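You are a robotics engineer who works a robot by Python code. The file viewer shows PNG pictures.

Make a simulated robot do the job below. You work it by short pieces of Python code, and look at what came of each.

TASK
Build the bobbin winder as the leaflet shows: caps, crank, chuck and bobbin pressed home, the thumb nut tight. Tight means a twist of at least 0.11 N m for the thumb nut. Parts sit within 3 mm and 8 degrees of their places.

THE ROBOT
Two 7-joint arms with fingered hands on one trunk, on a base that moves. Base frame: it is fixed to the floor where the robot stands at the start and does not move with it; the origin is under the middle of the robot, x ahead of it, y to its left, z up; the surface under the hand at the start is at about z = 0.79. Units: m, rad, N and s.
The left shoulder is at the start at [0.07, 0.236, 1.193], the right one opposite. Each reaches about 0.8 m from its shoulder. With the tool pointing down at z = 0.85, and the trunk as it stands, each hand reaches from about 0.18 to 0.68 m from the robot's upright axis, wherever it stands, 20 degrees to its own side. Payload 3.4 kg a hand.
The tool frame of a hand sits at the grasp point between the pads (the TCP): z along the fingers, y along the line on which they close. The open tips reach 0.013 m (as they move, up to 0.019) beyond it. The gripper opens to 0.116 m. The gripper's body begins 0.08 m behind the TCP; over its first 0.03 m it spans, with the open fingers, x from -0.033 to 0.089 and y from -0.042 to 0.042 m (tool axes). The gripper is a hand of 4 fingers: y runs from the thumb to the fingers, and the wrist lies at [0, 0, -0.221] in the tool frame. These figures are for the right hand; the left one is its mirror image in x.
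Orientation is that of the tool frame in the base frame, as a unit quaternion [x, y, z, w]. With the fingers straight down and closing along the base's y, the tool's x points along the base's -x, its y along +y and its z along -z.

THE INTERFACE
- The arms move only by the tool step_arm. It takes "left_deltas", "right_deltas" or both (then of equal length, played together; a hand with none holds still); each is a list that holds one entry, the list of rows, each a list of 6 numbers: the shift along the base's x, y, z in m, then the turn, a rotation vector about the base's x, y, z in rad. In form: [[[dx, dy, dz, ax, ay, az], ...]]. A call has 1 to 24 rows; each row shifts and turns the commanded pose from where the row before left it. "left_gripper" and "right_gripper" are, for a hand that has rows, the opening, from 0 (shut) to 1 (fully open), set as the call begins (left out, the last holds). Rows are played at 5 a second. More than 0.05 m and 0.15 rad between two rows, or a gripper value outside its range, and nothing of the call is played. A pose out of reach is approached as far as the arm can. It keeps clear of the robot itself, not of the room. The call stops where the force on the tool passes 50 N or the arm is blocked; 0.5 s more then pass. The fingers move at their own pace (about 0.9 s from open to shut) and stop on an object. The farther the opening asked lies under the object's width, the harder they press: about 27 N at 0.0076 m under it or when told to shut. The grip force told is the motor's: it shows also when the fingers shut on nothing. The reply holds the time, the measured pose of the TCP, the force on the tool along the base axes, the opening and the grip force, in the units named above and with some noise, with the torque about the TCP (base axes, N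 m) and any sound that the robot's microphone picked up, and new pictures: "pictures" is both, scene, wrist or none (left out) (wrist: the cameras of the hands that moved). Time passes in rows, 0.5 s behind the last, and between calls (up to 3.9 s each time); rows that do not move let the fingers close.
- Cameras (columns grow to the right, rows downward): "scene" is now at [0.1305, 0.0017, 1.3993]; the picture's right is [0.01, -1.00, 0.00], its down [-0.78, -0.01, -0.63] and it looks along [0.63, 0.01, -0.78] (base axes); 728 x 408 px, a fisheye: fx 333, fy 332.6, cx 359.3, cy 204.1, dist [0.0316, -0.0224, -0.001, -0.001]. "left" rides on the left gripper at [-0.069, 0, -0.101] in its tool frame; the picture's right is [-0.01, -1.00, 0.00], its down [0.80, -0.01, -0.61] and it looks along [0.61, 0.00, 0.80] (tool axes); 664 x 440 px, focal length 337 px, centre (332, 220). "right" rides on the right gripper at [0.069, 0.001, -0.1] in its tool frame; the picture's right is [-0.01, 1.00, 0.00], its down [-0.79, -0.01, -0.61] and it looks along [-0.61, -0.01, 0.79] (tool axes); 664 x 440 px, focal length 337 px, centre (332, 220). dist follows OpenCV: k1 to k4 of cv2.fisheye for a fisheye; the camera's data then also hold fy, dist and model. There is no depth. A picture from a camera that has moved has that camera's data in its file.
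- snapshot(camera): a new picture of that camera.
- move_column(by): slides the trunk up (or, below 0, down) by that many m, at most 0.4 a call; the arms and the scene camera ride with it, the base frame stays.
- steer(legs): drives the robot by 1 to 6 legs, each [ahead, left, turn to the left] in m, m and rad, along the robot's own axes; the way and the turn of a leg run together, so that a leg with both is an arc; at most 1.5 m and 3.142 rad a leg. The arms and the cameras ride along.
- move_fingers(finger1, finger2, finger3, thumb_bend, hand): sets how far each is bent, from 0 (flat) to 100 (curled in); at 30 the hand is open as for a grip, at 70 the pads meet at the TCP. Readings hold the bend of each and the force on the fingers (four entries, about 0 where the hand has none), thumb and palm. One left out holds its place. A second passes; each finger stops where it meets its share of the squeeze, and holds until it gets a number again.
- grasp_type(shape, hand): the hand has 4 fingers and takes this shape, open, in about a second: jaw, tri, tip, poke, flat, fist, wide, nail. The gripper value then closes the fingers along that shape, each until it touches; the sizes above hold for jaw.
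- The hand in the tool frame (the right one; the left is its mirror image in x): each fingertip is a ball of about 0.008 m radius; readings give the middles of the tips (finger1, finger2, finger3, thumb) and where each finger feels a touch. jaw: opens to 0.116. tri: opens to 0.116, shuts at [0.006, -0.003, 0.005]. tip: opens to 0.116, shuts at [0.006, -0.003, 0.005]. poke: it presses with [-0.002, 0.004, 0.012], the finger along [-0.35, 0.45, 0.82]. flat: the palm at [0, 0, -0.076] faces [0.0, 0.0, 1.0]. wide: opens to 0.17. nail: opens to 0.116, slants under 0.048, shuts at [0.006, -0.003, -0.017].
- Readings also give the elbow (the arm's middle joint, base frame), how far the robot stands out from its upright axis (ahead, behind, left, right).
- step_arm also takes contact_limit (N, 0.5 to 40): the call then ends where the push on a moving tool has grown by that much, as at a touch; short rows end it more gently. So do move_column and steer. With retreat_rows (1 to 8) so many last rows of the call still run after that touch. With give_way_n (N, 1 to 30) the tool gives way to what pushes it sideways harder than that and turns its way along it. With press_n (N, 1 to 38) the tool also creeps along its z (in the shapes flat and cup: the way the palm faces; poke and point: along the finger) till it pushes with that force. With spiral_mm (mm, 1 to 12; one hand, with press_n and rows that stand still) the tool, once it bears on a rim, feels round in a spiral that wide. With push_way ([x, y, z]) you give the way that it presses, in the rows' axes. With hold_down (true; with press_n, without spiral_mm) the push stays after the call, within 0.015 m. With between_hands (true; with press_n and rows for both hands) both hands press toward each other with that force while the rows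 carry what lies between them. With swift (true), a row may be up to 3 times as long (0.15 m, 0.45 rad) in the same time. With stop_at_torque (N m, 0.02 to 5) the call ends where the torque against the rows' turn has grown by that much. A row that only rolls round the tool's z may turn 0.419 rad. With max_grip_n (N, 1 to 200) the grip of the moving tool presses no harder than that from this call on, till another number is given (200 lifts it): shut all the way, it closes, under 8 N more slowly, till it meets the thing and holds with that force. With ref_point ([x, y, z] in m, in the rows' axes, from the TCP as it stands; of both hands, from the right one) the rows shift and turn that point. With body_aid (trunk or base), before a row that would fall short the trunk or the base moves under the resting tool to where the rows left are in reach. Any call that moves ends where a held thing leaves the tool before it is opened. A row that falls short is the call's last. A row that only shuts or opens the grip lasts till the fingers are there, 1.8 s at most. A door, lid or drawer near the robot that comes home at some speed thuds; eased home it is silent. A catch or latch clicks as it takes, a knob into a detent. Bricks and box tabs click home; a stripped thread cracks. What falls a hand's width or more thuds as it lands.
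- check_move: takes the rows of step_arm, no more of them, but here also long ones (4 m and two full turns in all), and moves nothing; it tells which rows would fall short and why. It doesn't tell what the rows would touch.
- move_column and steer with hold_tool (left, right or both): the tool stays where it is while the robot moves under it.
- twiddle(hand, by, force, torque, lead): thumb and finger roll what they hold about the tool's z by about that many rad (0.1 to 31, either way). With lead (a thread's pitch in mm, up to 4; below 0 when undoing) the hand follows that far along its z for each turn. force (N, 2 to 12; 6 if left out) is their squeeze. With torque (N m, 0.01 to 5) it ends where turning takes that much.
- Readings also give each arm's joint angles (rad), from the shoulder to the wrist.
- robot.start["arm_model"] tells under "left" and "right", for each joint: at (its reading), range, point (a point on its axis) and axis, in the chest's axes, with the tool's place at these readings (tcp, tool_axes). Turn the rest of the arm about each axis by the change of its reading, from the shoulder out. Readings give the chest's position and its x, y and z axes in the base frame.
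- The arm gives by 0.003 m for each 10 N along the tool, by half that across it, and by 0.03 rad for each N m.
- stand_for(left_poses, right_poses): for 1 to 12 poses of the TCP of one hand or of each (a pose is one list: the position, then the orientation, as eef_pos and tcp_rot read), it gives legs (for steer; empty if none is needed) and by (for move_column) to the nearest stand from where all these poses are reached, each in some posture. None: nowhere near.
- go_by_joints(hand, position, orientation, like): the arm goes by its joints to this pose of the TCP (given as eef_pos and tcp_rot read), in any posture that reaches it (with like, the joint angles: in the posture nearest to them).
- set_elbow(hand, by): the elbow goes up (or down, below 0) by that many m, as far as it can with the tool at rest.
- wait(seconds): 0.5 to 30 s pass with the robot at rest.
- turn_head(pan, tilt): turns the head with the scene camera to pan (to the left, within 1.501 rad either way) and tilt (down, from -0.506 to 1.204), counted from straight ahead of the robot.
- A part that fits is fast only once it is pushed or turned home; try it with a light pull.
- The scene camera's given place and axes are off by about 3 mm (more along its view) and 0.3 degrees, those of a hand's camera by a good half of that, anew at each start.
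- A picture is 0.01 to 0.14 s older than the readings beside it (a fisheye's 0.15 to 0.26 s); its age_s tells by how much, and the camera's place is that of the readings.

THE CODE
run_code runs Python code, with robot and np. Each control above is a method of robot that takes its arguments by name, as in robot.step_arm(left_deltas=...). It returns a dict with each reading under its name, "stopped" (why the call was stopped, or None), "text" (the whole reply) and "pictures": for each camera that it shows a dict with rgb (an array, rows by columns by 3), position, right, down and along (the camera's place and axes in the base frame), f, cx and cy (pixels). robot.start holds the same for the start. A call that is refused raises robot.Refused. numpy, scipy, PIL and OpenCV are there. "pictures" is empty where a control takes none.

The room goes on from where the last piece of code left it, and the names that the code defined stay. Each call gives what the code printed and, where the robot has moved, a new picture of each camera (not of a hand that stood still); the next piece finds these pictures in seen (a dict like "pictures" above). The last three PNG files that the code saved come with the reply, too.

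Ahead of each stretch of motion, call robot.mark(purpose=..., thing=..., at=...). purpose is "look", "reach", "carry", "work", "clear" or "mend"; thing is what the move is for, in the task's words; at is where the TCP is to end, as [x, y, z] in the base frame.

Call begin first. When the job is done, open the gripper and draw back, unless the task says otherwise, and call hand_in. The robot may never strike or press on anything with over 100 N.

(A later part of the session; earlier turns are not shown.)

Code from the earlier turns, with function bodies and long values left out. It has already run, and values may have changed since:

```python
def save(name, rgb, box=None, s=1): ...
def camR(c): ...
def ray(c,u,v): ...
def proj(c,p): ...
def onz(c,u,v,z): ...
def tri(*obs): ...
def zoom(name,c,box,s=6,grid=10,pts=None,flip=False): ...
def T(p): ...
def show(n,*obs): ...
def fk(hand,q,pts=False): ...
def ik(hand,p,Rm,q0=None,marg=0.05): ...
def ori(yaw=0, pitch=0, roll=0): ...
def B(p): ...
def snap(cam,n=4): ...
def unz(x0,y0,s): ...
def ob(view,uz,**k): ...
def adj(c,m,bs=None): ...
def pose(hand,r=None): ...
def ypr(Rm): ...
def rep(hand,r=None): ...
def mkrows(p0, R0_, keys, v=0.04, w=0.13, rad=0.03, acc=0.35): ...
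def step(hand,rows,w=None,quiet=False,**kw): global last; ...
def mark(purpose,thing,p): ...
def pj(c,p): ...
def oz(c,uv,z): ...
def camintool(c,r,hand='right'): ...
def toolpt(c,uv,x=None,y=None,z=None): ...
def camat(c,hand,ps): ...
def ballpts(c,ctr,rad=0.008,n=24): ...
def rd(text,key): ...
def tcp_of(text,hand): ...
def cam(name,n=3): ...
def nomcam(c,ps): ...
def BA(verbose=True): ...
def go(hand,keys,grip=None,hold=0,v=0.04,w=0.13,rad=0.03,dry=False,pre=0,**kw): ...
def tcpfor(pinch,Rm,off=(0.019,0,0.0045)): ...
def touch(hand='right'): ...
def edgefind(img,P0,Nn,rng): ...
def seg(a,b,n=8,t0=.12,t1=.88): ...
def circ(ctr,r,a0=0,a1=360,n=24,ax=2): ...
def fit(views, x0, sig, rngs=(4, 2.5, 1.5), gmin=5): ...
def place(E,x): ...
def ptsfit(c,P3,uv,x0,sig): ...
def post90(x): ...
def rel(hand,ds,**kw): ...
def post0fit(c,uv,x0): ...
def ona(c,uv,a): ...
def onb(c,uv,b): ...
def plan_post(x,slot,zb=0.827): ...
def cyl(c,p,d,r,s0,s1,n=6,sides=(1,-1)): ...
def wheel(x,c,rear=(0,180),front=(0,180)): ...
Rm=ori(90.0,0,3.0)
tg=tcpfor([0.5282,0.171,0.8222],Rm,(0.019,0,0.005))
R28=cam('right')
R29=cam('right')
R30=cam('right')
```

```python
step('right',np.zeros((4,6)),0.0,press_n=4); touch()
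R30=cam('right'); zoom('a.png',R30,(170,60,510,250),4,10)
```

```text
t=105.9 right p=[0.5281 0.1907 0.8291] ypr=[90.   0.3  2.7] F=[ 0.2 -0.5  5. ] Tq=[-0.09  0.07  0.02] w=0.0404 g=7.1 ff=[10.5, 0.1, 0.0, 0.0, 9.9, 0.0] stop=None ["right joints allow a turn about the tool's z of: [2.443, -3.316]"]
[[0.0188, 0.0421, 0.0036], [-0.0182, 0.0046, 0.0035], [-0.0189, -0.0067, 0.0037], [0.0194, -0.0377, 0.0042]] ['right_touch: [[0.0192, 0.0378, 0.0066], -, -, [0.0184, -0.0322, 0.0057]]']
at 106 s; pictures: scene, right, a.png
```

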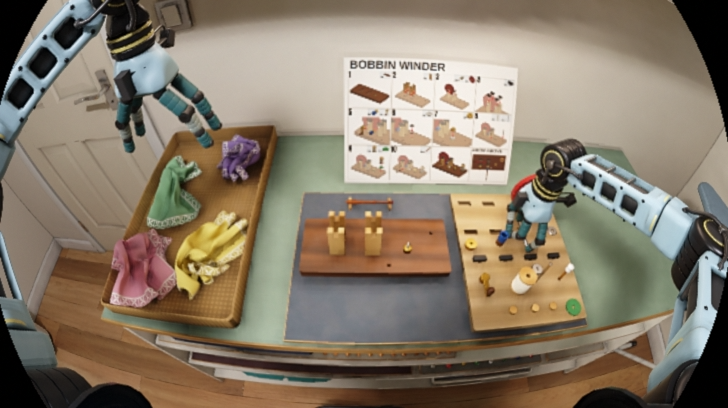

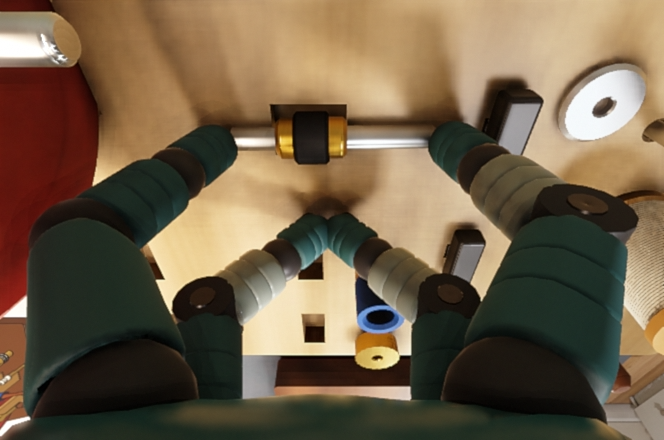

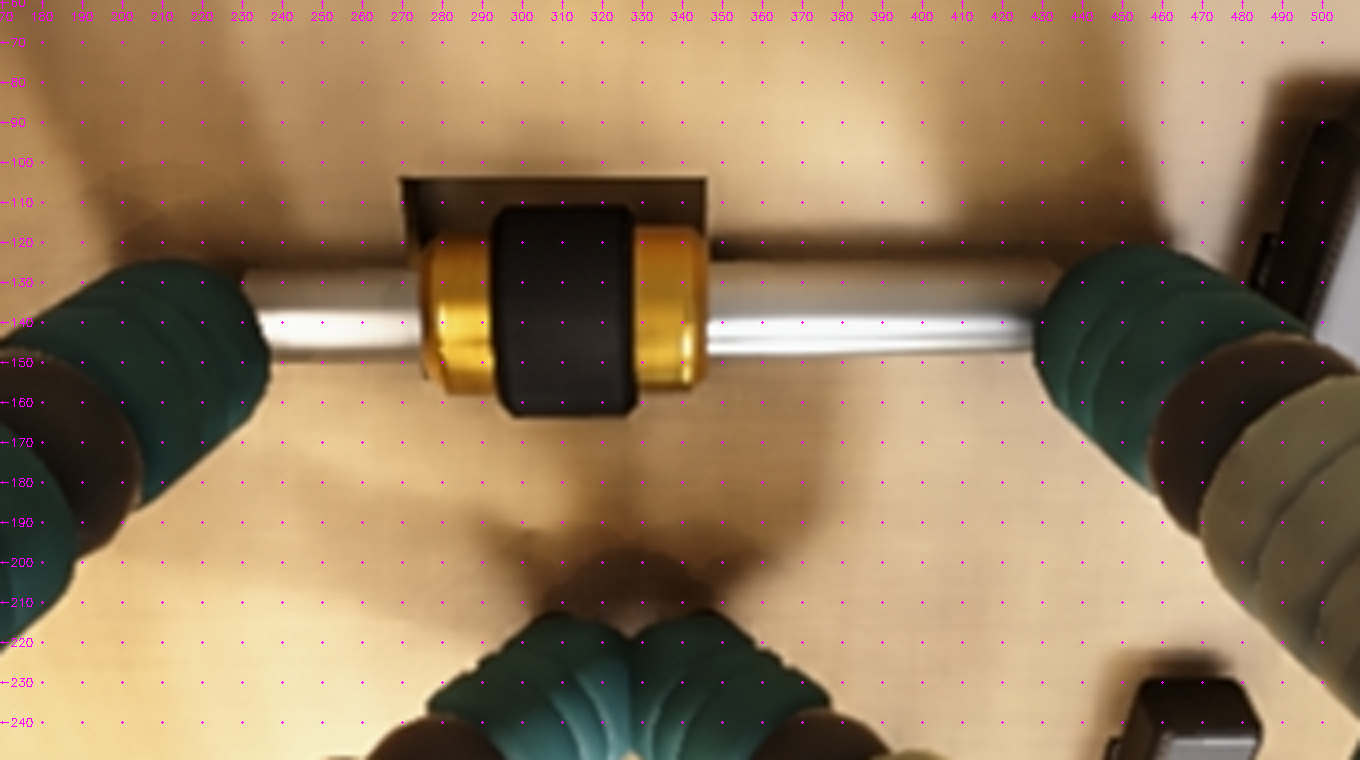

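```python
mark("carry","spindle",[0.499,0.53,0.90])
rel('right',[[0,0,0.006],[0,0,0.006]]); touch()
R31=cam('right'); zoom('a.png',R31,(170,60,510,250),4,10)
```

```text
t=107.2 right p=[0.5282 0.1909 0.8385] ypr=[89.9  0.3  3. ] F=[-0.4  0.7  0.3] Tq=[0.01 0.03 0.01] w=0.0209 g=0.1 ff=[0.0, 0.1, 0.1, 0.0, 0.1, 0.1] stop=stopped in row 2 (right hand): the held thing left the tool; the commanded pose is now the measured one ["right joints allow a turn about the tool's z of: [2.443, -3.316]", 'stopped in row 2 (right hand): the held thing left the tool; the commanded pose is now the measured one']
[[0.0194, 0.0252, 0.0061], [-0.0195, 0.007, 0.0066], [-0.0189, -0.0073, 0.0062], [0.0194, -0.0241, 0.0052]] []
at 107 s; pictures: scene, right, a.png
```

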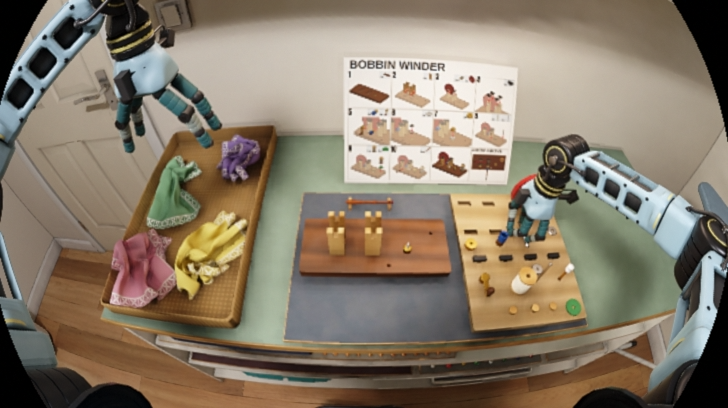

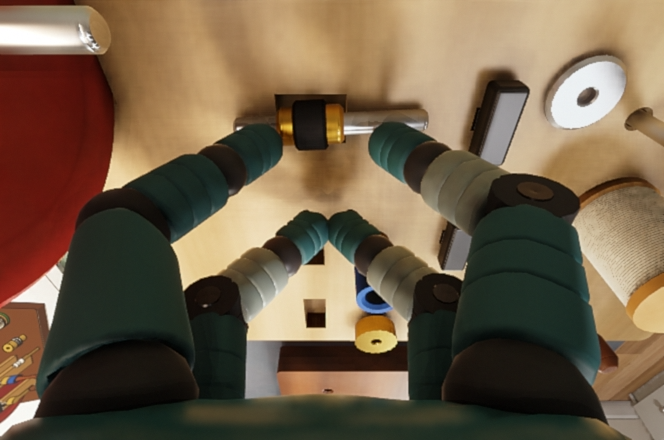

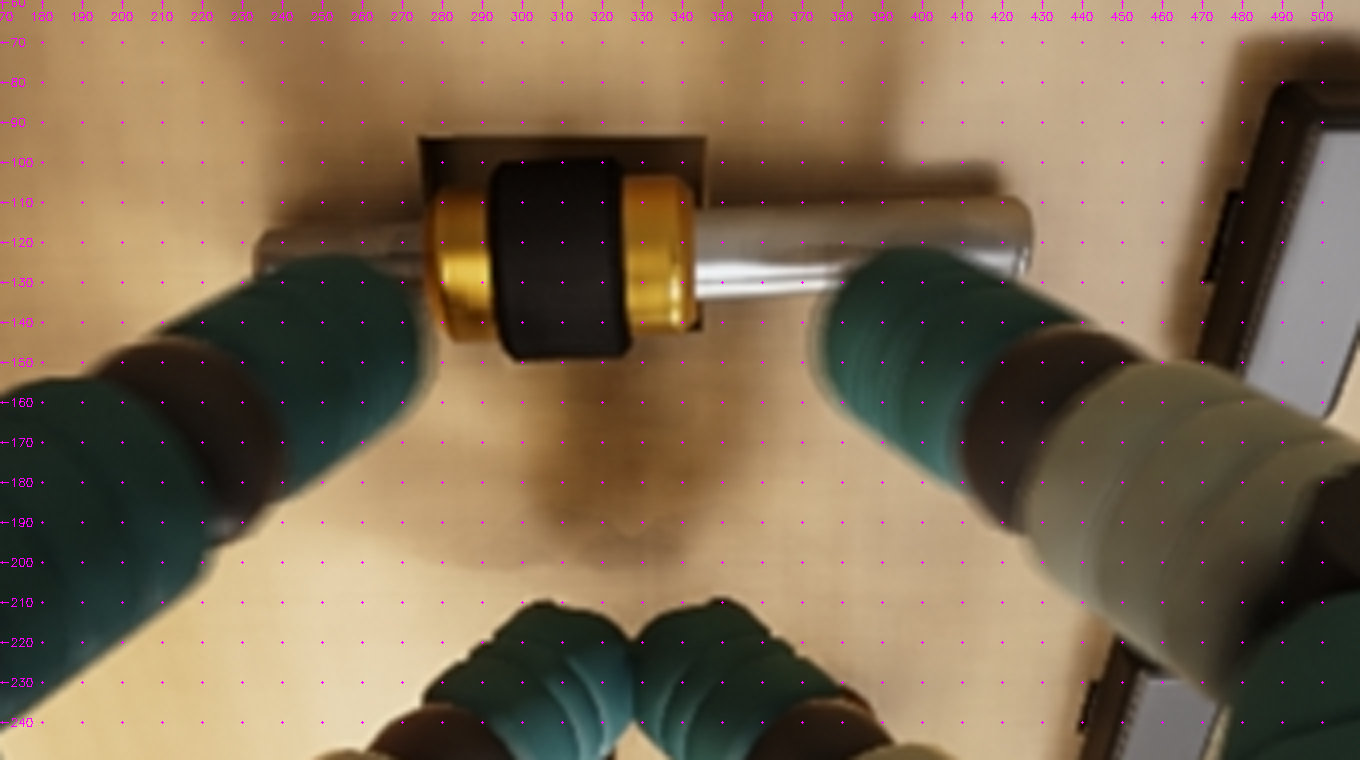

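```python
mark("mend","spindle",[0.5275,0.1895,0.828])
step('right',np.zeros((1,6)),0.0745,max_grip_n=4); touch()
R32=cam('right'); zoom('a.png',R32,(170,60,510,250),4,10)
```

```text
t=108.6 right p=[0.5283 0.1909 0.8384] ypr=[89.9  0.3  3. ] F=[-0.3 -0.6 -0.1] Tq=[-0.02 -0.01  0.02] w=0.0738 g=0.1 ff=[0.0, 0.1, 0.1, 0.0, 0.1, 0.0] stop=None ["right joints allow a turn about the tool's z of: [2.443, -3.316]"]
[[0.0193, 0.0448, 0.0048], [-0.019, 0.0448, 0.005], [-0.0194, -0.0445, 0.0041], [0.019, -0.0449, 0.005]] []
at 109 s; pictures: scene, right, a.png
```

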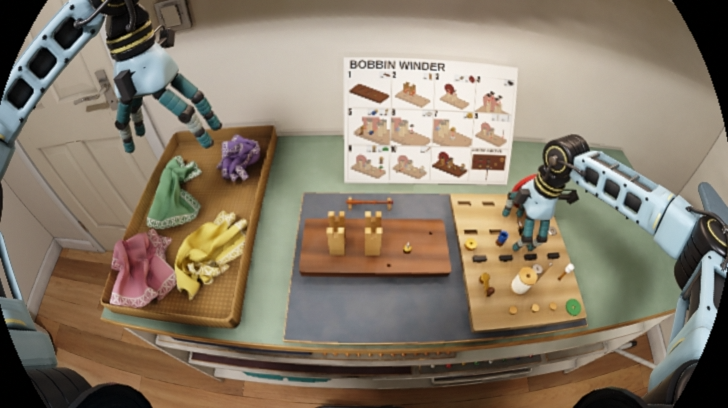

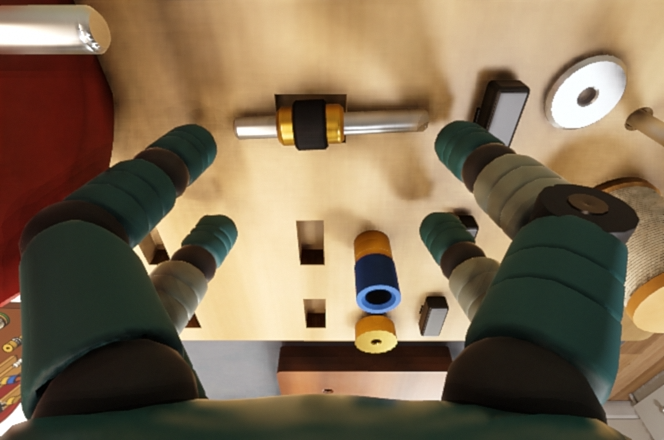

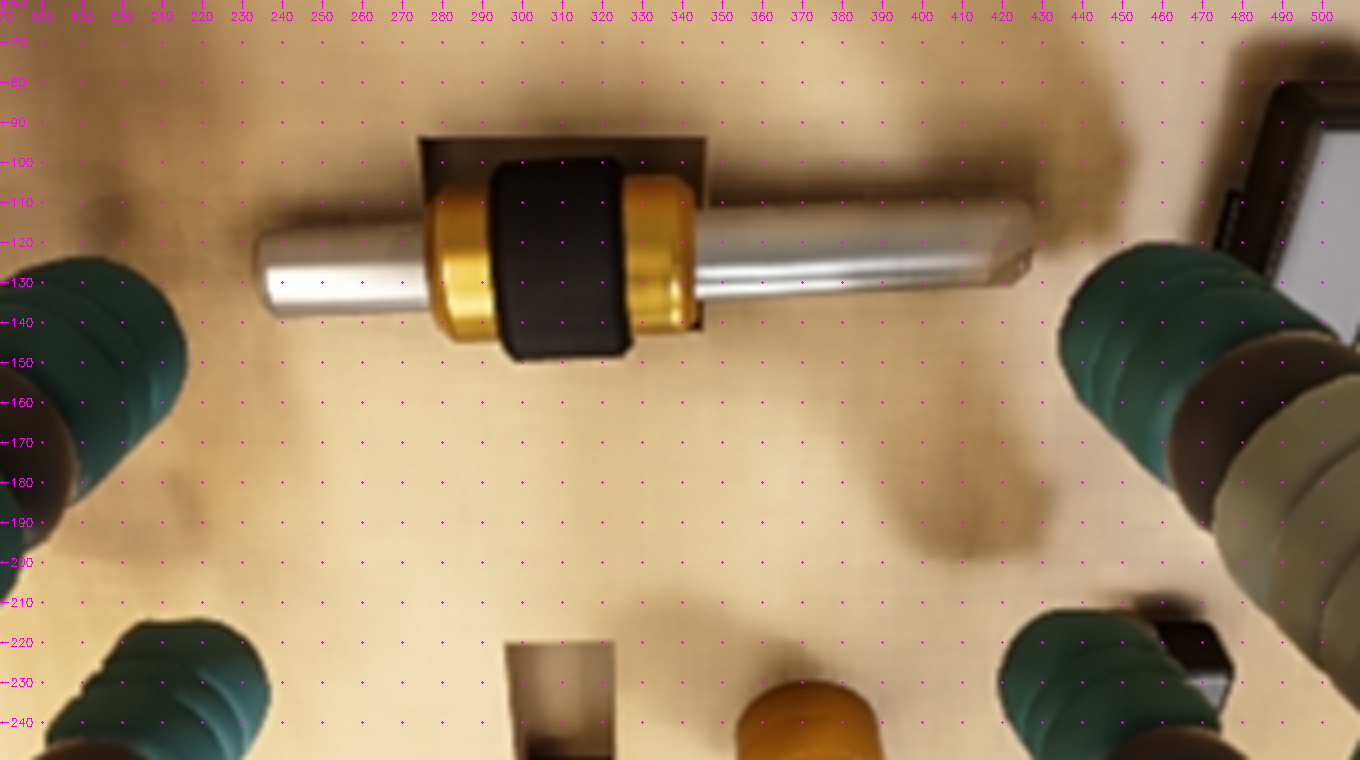

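```python
uz=unz(170,60,4)
e0=oz(R32,uz(253,273),.8185); e1=oz(R32,uz(1033,241),.8185); print(e0,e1)
yaw=np.degrees(np.arctan2(e0[1]-e1[1],e0[0]-e1[0])); print(yaw)
m=(e0+e1)/2
Rm=ori(90+yaw,-0.4,1.5); tg=tcpfor([m[0]+0.0006,m[1],0.8215],Rm,(0.019,0,0.005)); print(tg)
go('right',[(tg+[0,0,.007],Rm),(tg,Rm,0.004)],v=0.01,hold=1); touch()
R33=cam('right'); zoom('a.png',R33,(170,60,510,250),4,10)
```

```text
[0.5627 0.1724 0.8185] [0.492  0.1703 0.8185]
1.7222849177257031
[0.5274 0.1902 0.827 ]
t=109.8 right p=[0.5279 0.1886 0.829 ] ypr=[91.4 -0.2  1.4] F=[ 0.4 -0.4  1.6] Tq=[-0.07 -0.05  0.  ] w=0.0739 g=0.0 ff=[0.1, 0.1, 0.0, 0.0, 1.6, 0.0] stop=None ["right joints allow a turn about the tool's z of: [2.618, -3.316]"]
[[0.0193, 0.0448, 0.0048], [-0.019, 0.0448, 0.005], [-0.0194, -0.0445, 0.0041], [0.019, -0.0449, 0.005]] ['right_touch: [-, -, -, [0.0242, -0.0491, 0.0131]]']
at 110 s; pictures: scene, right, a.png
```

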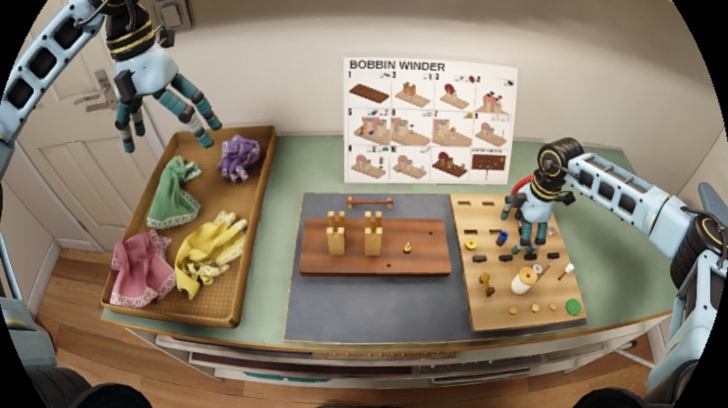

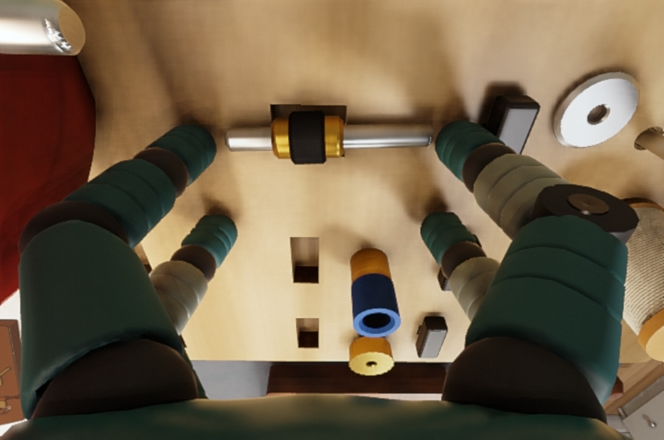

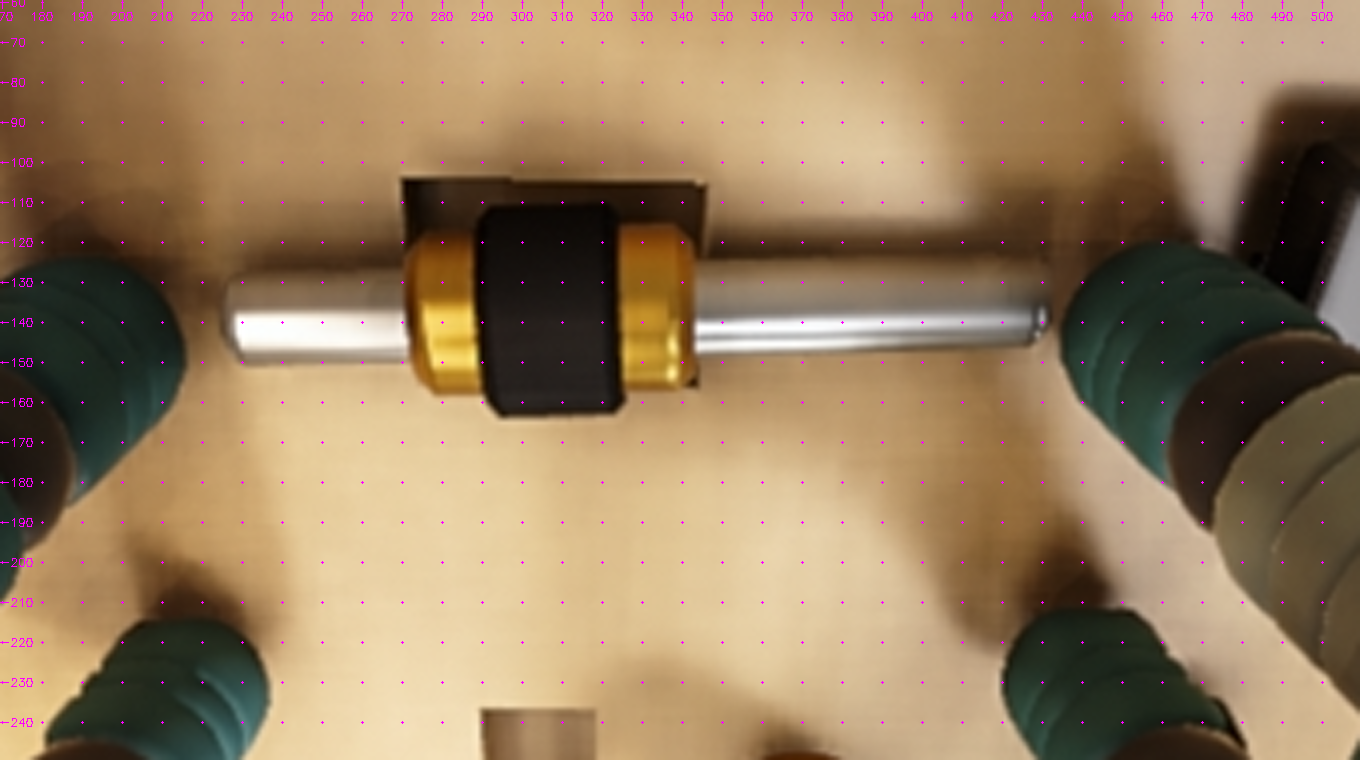

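```python
c=R33;p,Rm=c['tcp']
for xy in [(225,315),(1050,300),(400,313),(720,304)]: print(toolpt(c,uz(*xy),z=0.0092))
print(pj(c,[p+Rm@[.019,-.0448,.005],p+Rm@[.019,.0448,.005]]))
pts=np.concatenate([ballpts(c,p+Rm@np.array(t),0.0077) for t in ([.019,-.0448,.005],[.019,.0448,.005])])
zoom('a.png',R33,(160,100,500,190),4,0,pts=pts)
```

```text
[ 0.0197 -0.0344  0.0092]
[0.0201 0.0359 0.0092]
[ 0.0197 -0.0194  0.0092]
[0.0202 0.0079 0.0092]
[[192.0325 146.0722]
 [461.3194 142.6545]]
at 110 s; pictures: a.png
```

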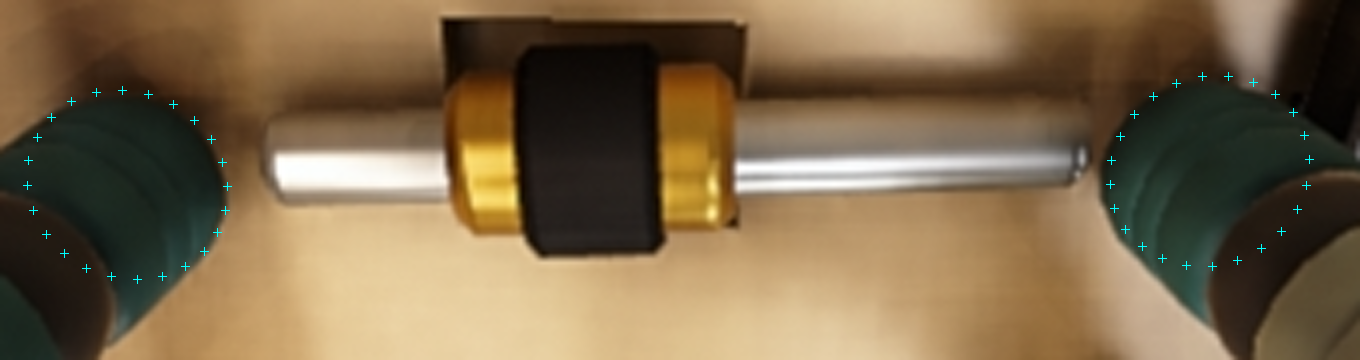

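```python
rel('right',[[-0.0006,-0.0012,0],[0,0,-0.001],[0,0,0]]); touch()
step('right',np.zeros((5,6)),0.062,max_grip_n=4); touch()
R34=cam('right'); zoom('a.png',R34,(170,60,510,250),4,10)
```

```text
t=110.5 right p=[0.5261 0.1893 0.8284] ypr=[91.6 -0.2  1.4] F=[-0.8  0.5  3.1] Tq=[-0.07 -0.09  0.04] w=0.0742 g=0.1 ff=[0.9, 0.0, 0.1, 0.1, 2.4, 0.0] stop=None ["right joints allow a turn about the tool's z of: [2.618, -3.316]"]
[[0.0193, 0.0448, 0.0048], [-0.019, 0.0448, 0.005], [-0.0194, -0.0445, 0.0041], [0.019, -0.0459, 0.0052]] ['right_touch: [[0.0225, 0.0489, 0.0125], -, -, [0.0227, -0.0497, 0.0131]]']
t=112.1 right p=[0.5273 0.1889 0.8276] ypr=[91.5 -0.3  1.2] F=[0.1 0.  3.6] Tq=[-0.06 -0.06 -0.01] w=0.0608 g=0.9 ff=[3.9, 0.0, 0.0, 0.1, 5.1, 0.0] stop=None ["right joints allow a turn about the tool's z of: [2.618, -3.316]"]
[[0.0188, 0.0418, 0.0052], [-0.0197, 0.0338, 0.005], [-0.0191, -0.0337, 0.005], [0.0192, -0.0415, 0.0034]] ['right_touch: [[0.0193, 0.039, 0.0099], -, -, [0.0203, -0.0398, 0.0089]]']
at 112 s; pictures: scene, right, a.png
```

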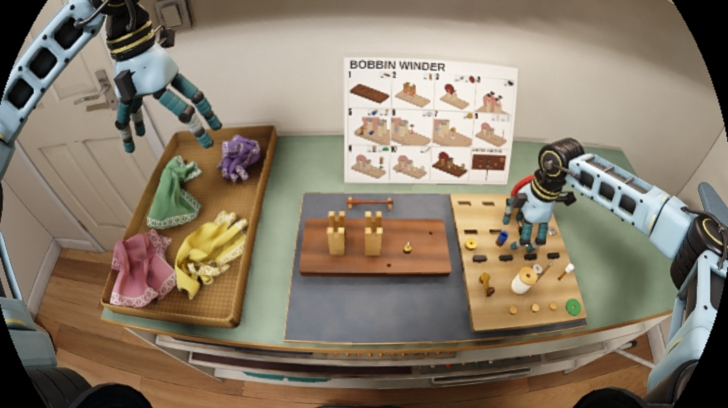

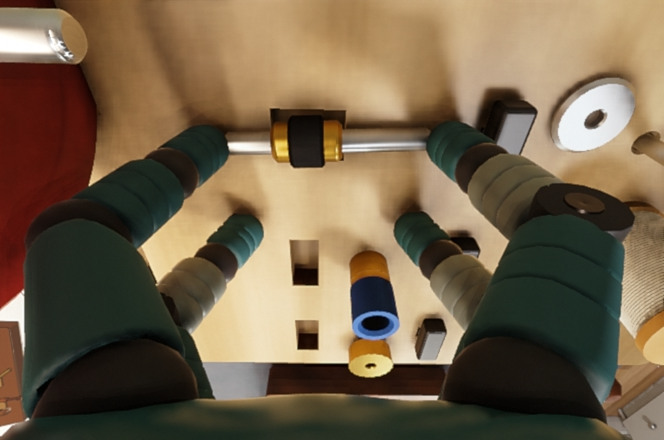

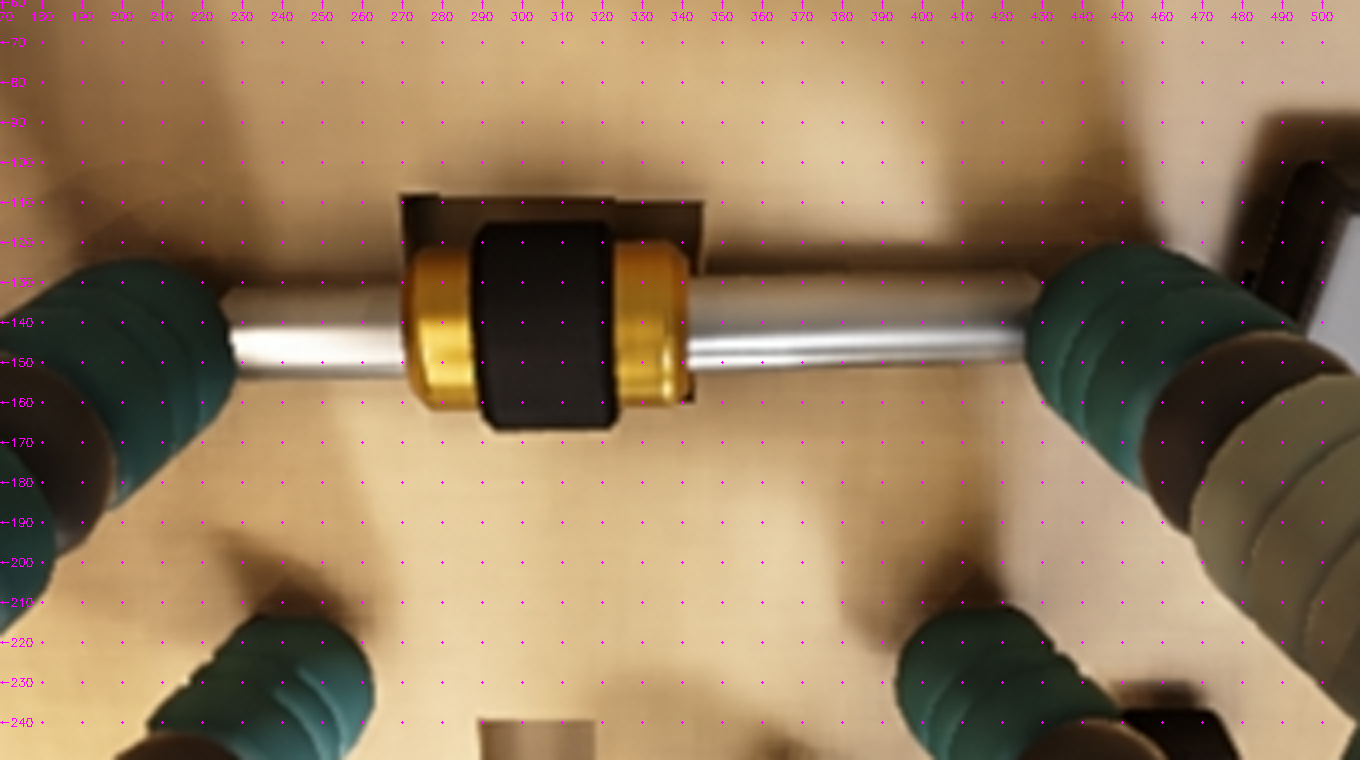

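```python
mark("carry","spindle",[0.499,0.53,0.90])
rel('right',[[0,0,0.003],[0,0,0.005],[0,0,0.004]]); touch()
R35=cam('right'); zoom('a.png',R35,(170,60,510,250),4,10)
```

```text
t=113.5 right p=[0.5271 0.1882 0.8367] ypr=[91.6 -0.4  1.3] F=[-0.8  0.4 -0.2] Tq=[-0.02  0.04 -0.03] w=0.061 g=0.1 ff=[0.0, 0.0, 0.0, 0.0, 0.0, 0.0] stop=stopped in row 3 (right hand): the held thing left the tool; the commanded pose is now the measured one ["right joints allow a turn about the tool's z of: [2.618, -3.316]", 'stopped in row 3 (right hand): the held thing left the tool; the commanded pose is now the measured one']
[[0.0189, 0.0386, 0.0042], [-0.0184, 0.0394, 0.0046], [-0.0188, -0.0379, 0.0035], [0.0188, -0.0395, 0.0035]] []
at 113 s; pictures: scene, right, a.png
```

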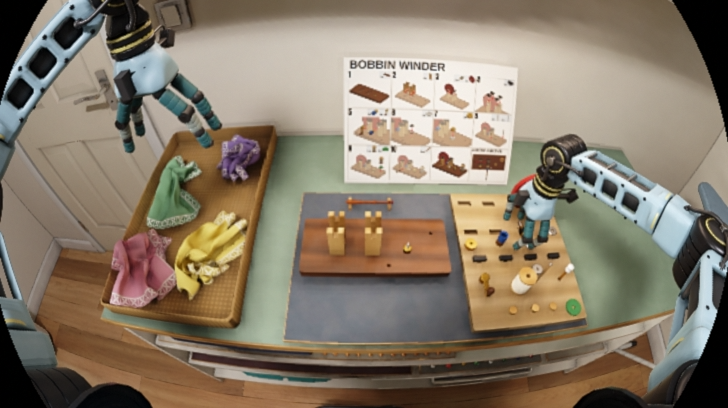

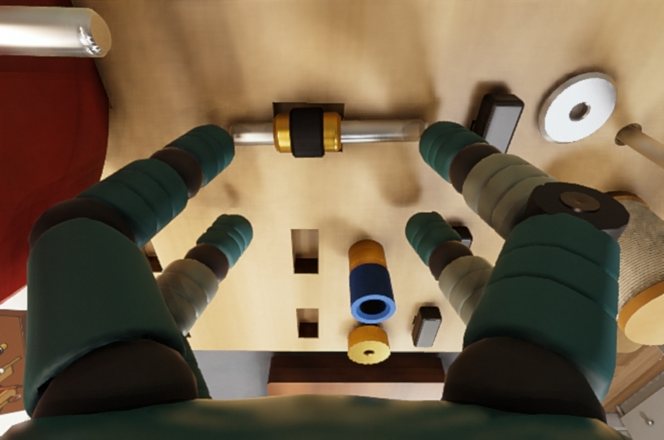

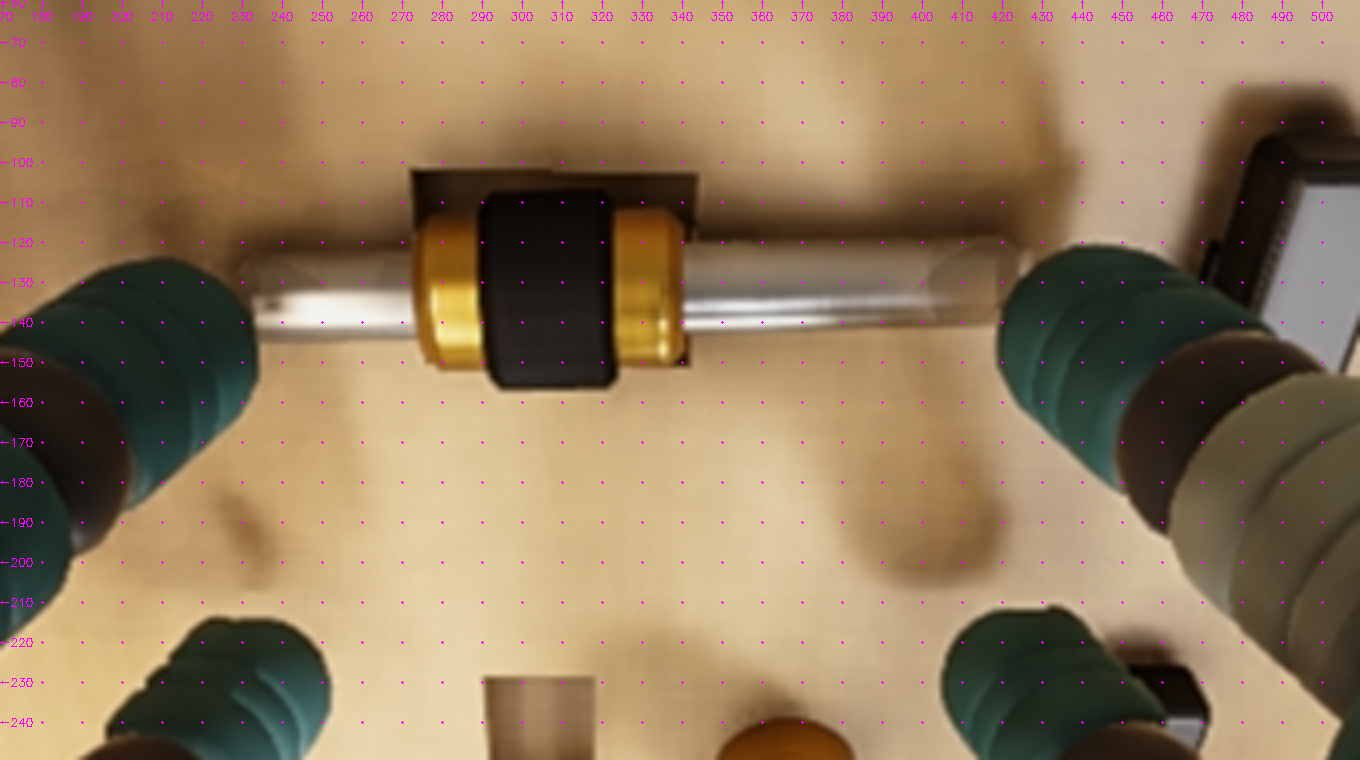

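```python
mark("mend","spindle",[0.5272,0.189,0.828])
Rm=ori(91.5,-0.1,2.7); tg=tcpfor([0.5270,0.1701,0.8205],Rm,(0.019,0,0.005)); print(tg)
go('right',[(tg+[0,0,.007],Rm),(tg,Rm,0.004)],v=0.01,hold=1,pre=2,grip=0.0745); touch()
R36=cam('right'); zoom('a.png',R36,(170,60,510,250),4,10)
```

```text
[0.5265 0.1888 0.8264]
t=115.4 right p=[0.5279 0.188  0.8282] ypr=[91.6 -0.1  2.6] F=[ 1.1 -0.2  5. ] Tq=[-0.11  0.13 -0.01] w=0.0728 g=0.2 ff=[4.4, 0.1, 0.1, 0.0, 1.1, 0.0] stop=None ["right joints allow a turn about the tool's z of: [2.618, -3.316]"]
[[0.019, 0.0449, 0.0053], [-0.0189, 0.0454, 0.0056], [-0.0184, -0.0453, 0.0043], [0.0191, -0.0453, 0.0036]] ['right_touch: [[0.023, 0.0498, 0.0136], -, -, [0.023, -0.0485, 0.0123]]']
at 115 s; pictures: scene, right, a.png
```

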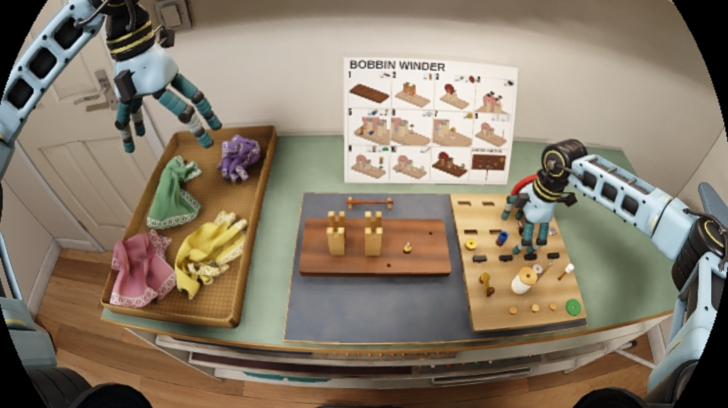

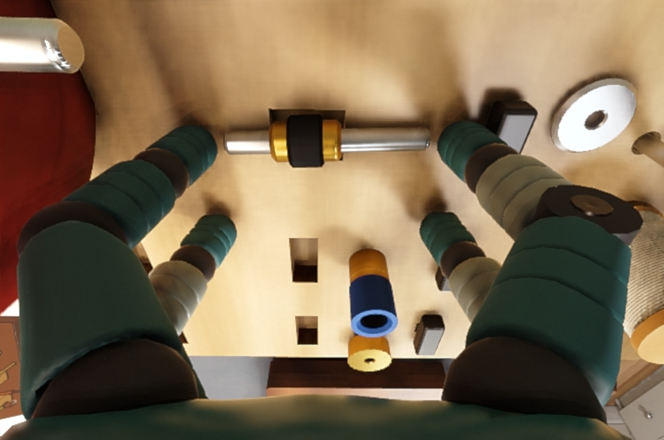

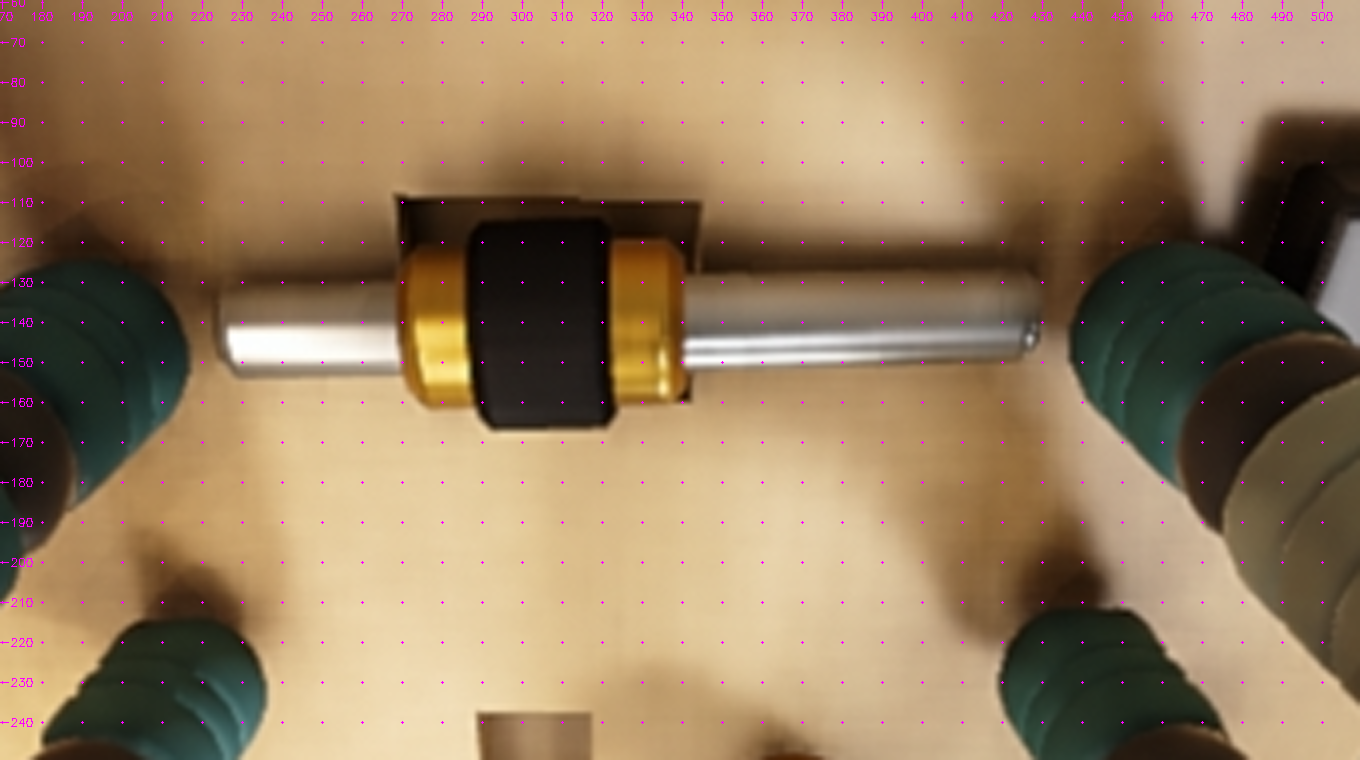

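```python
step('right',np.zeros((14,6)),0.0,max_grip_n=6); touch()
R37=cam('right'); zoom('a.png',R37,(170,60,510,250),4,10)
```

```text
t=118.8 right p=[0.528  0.1881 0.8284] ypr=[91.6  0.   2.6] F=[-0.2 -0.4  6.8] Tq=[-0.12 -0.04  0.01] w=0.0417 g=6.2 ff=[6.7, 0.0, 0.1, 0.0, 7.9, 0.1] stop=None ["right joints allow a turn about the tool's z of: [2.618, -3.316]"]
[[0.0194, 0.0427, 0.004], [-0.0193, 0.0064, 0.0034], [-0.0185, -0.0061, 0.0038], [0.0194, -0.0384, 0.0042]] ['right_touch: [[0.0202, 0.0394, 0.0074], -, -, [0.0197, -0.0372, 0.0094]]']
at 119 s; pictures: scene, right, a.png
```

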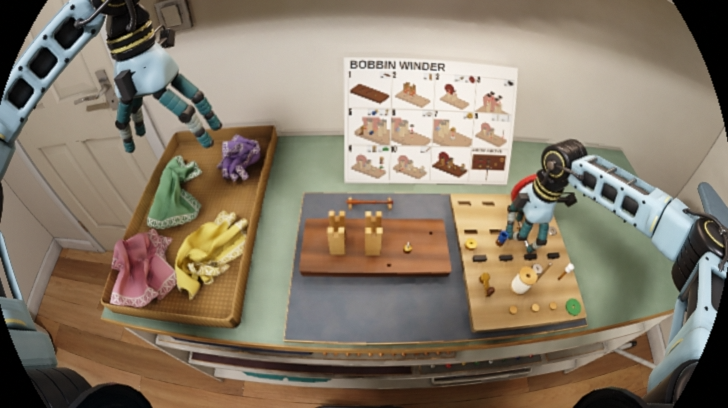

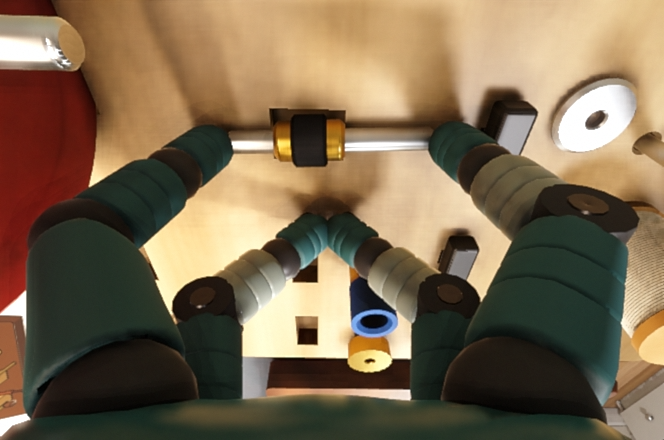

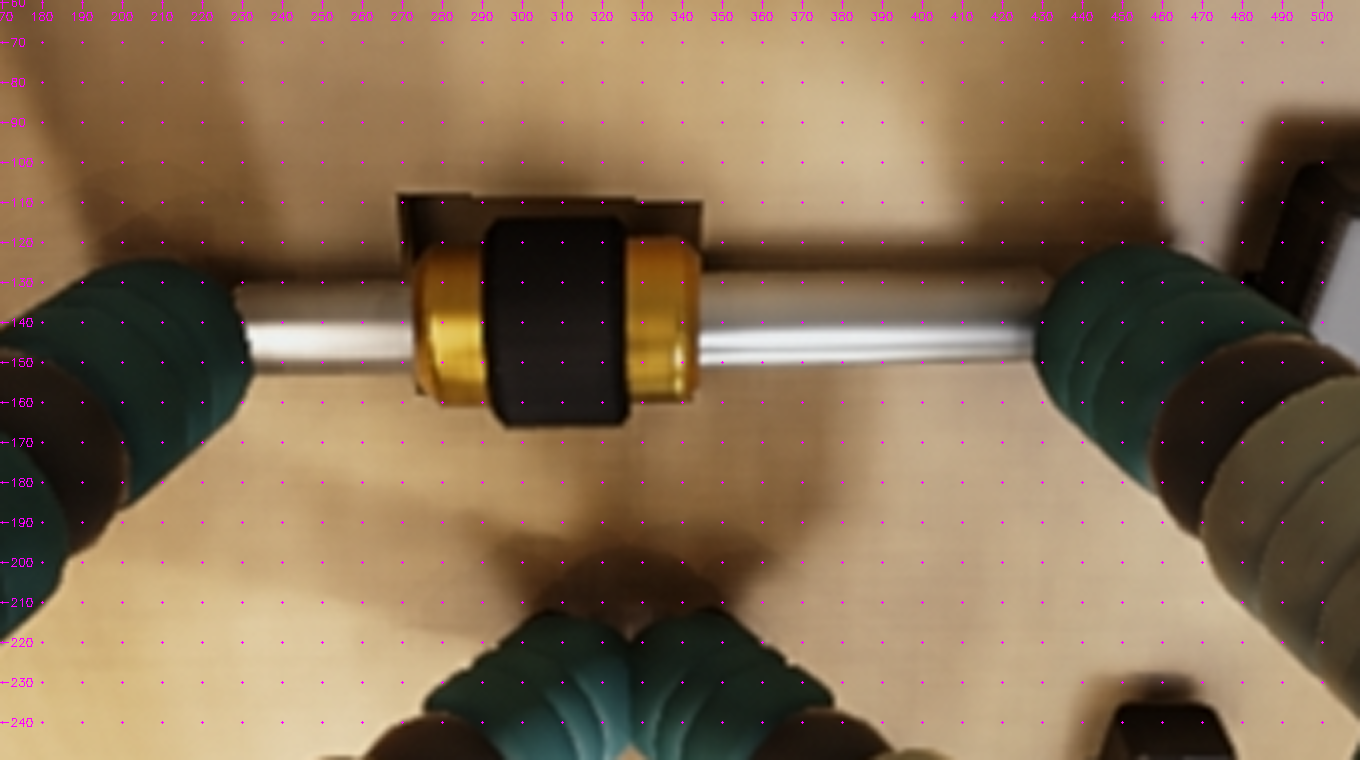

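```python
mark("carry","spindle",[0.499,0.53,0.90])
rel('right',[[0,0,0.002],[0,0,0.002]]); touch()
R38=cam('right'); zoom('a.png',R38,(170,60,510,250),4,10)
```

```text
t=119.8 right p=[0.5273 0.188  0.8316] ypr=[91.6 -0.   2.7] F=[-0.3  0.3  2.4] Tq=[-0.05 -0.01 -0.01] w=0.0406 g=4.8 ff=[4.6, 0.0, 0.1, 0.1, 4.4, 0.1] stop=None ["right joints allow a turn about the tool's z of: [2.618, -3.316]"]
[[0.0192, 0.0413, 0.0056], [-0.0193, 0.0064, 0.0034], [-0.0185, -0.0061, 0.0038], [0.019, -0.0382, 0.005]] ['right_touch: [[0.0186, 0.036, 0.0074], -, -, [0.0195, -0.0333, 0.0081]]']
at 120 s; pictures: scene, a.png
```

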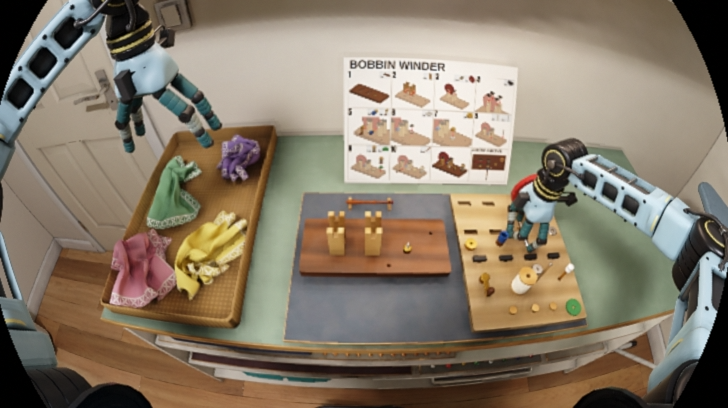

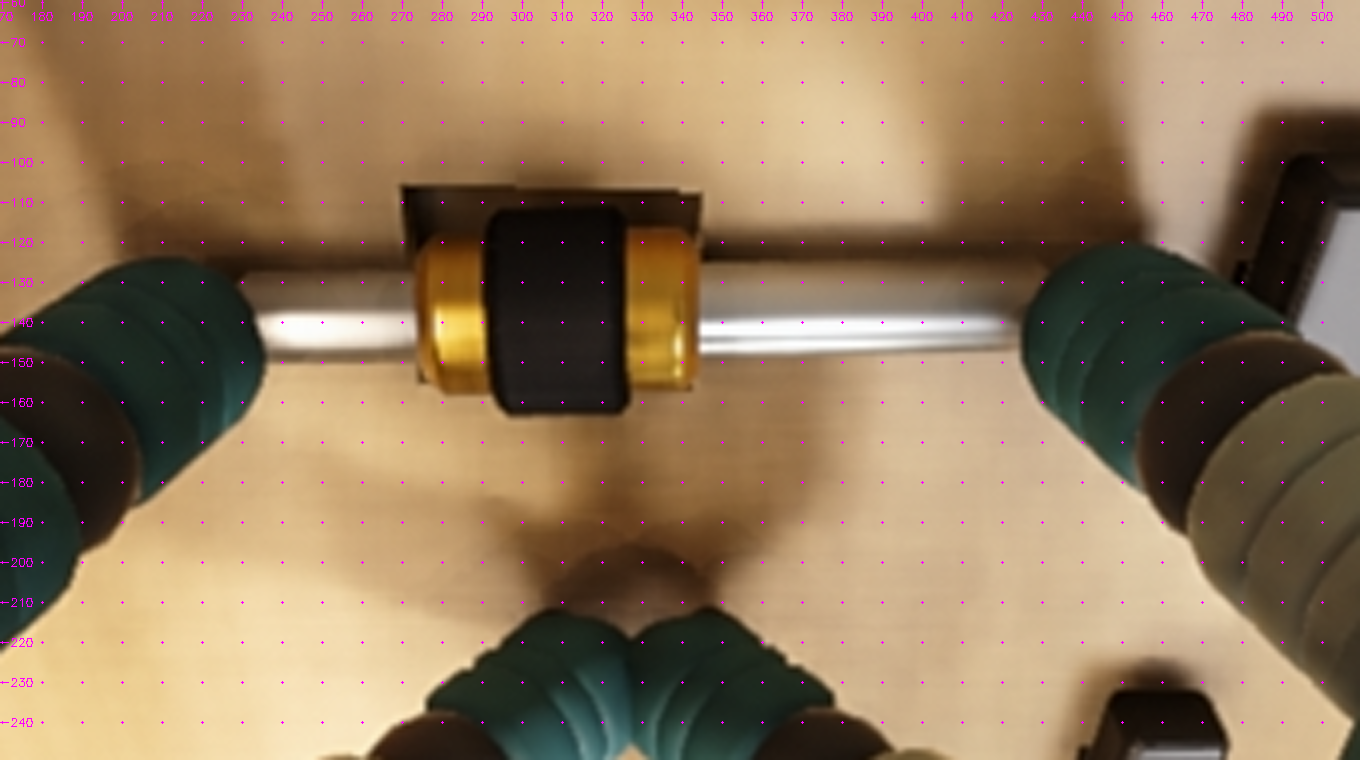

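```python
mark("mend","spindle",[0.516,0.17,0.829])
p,R_=pose('right')
go('right',[(p+[0,0,0.03],None,0.02),([0.518,0.182,0.886],ori(70))],grip=0.074,pre=1)
Rm=ori(0.0); tg=np.array([0.5155,0.1696,0.829])
go('right',[([0.5155,0.172,0.878],ori(15)),(tg+[0,0,0.018],Rm,0.015)],grip=0.027)
R39=cam('right'); zoom('a.png',R39,(230,70,430,290),4.5,10)
```

```text
t=122.9 right p=[0.5172 0.1823 0.8848] ypr=[69.8  0.1 -0.2] F=[-0.9 -0.1  0.5] Tq=[ 0.02 -0.   -0.01] w=0.0733 g=0.0 ff=[0.0, 0.1, 0.1, 0.0, 0.0, 0.1] stop=None ["right joints allow a turn about the tool's z of: [2.094, -3.84]"]
t=125.7 right p=[0.5159 0.1697 0.8475] ypr=[0.4 0.1 0.1] F=[ 0.3  0.2 -0.8] Tq=[0.02 0.01 0.03] w=0.028 g=0.0 ff=[0.1, 0.0, 0.1, 0.1, 0.0, 0.1] stop=None ["right joints allow a turn about the tool's z of: [0.873, -4.887]"]
at 126 s; pictures: scene, right, a.png
```

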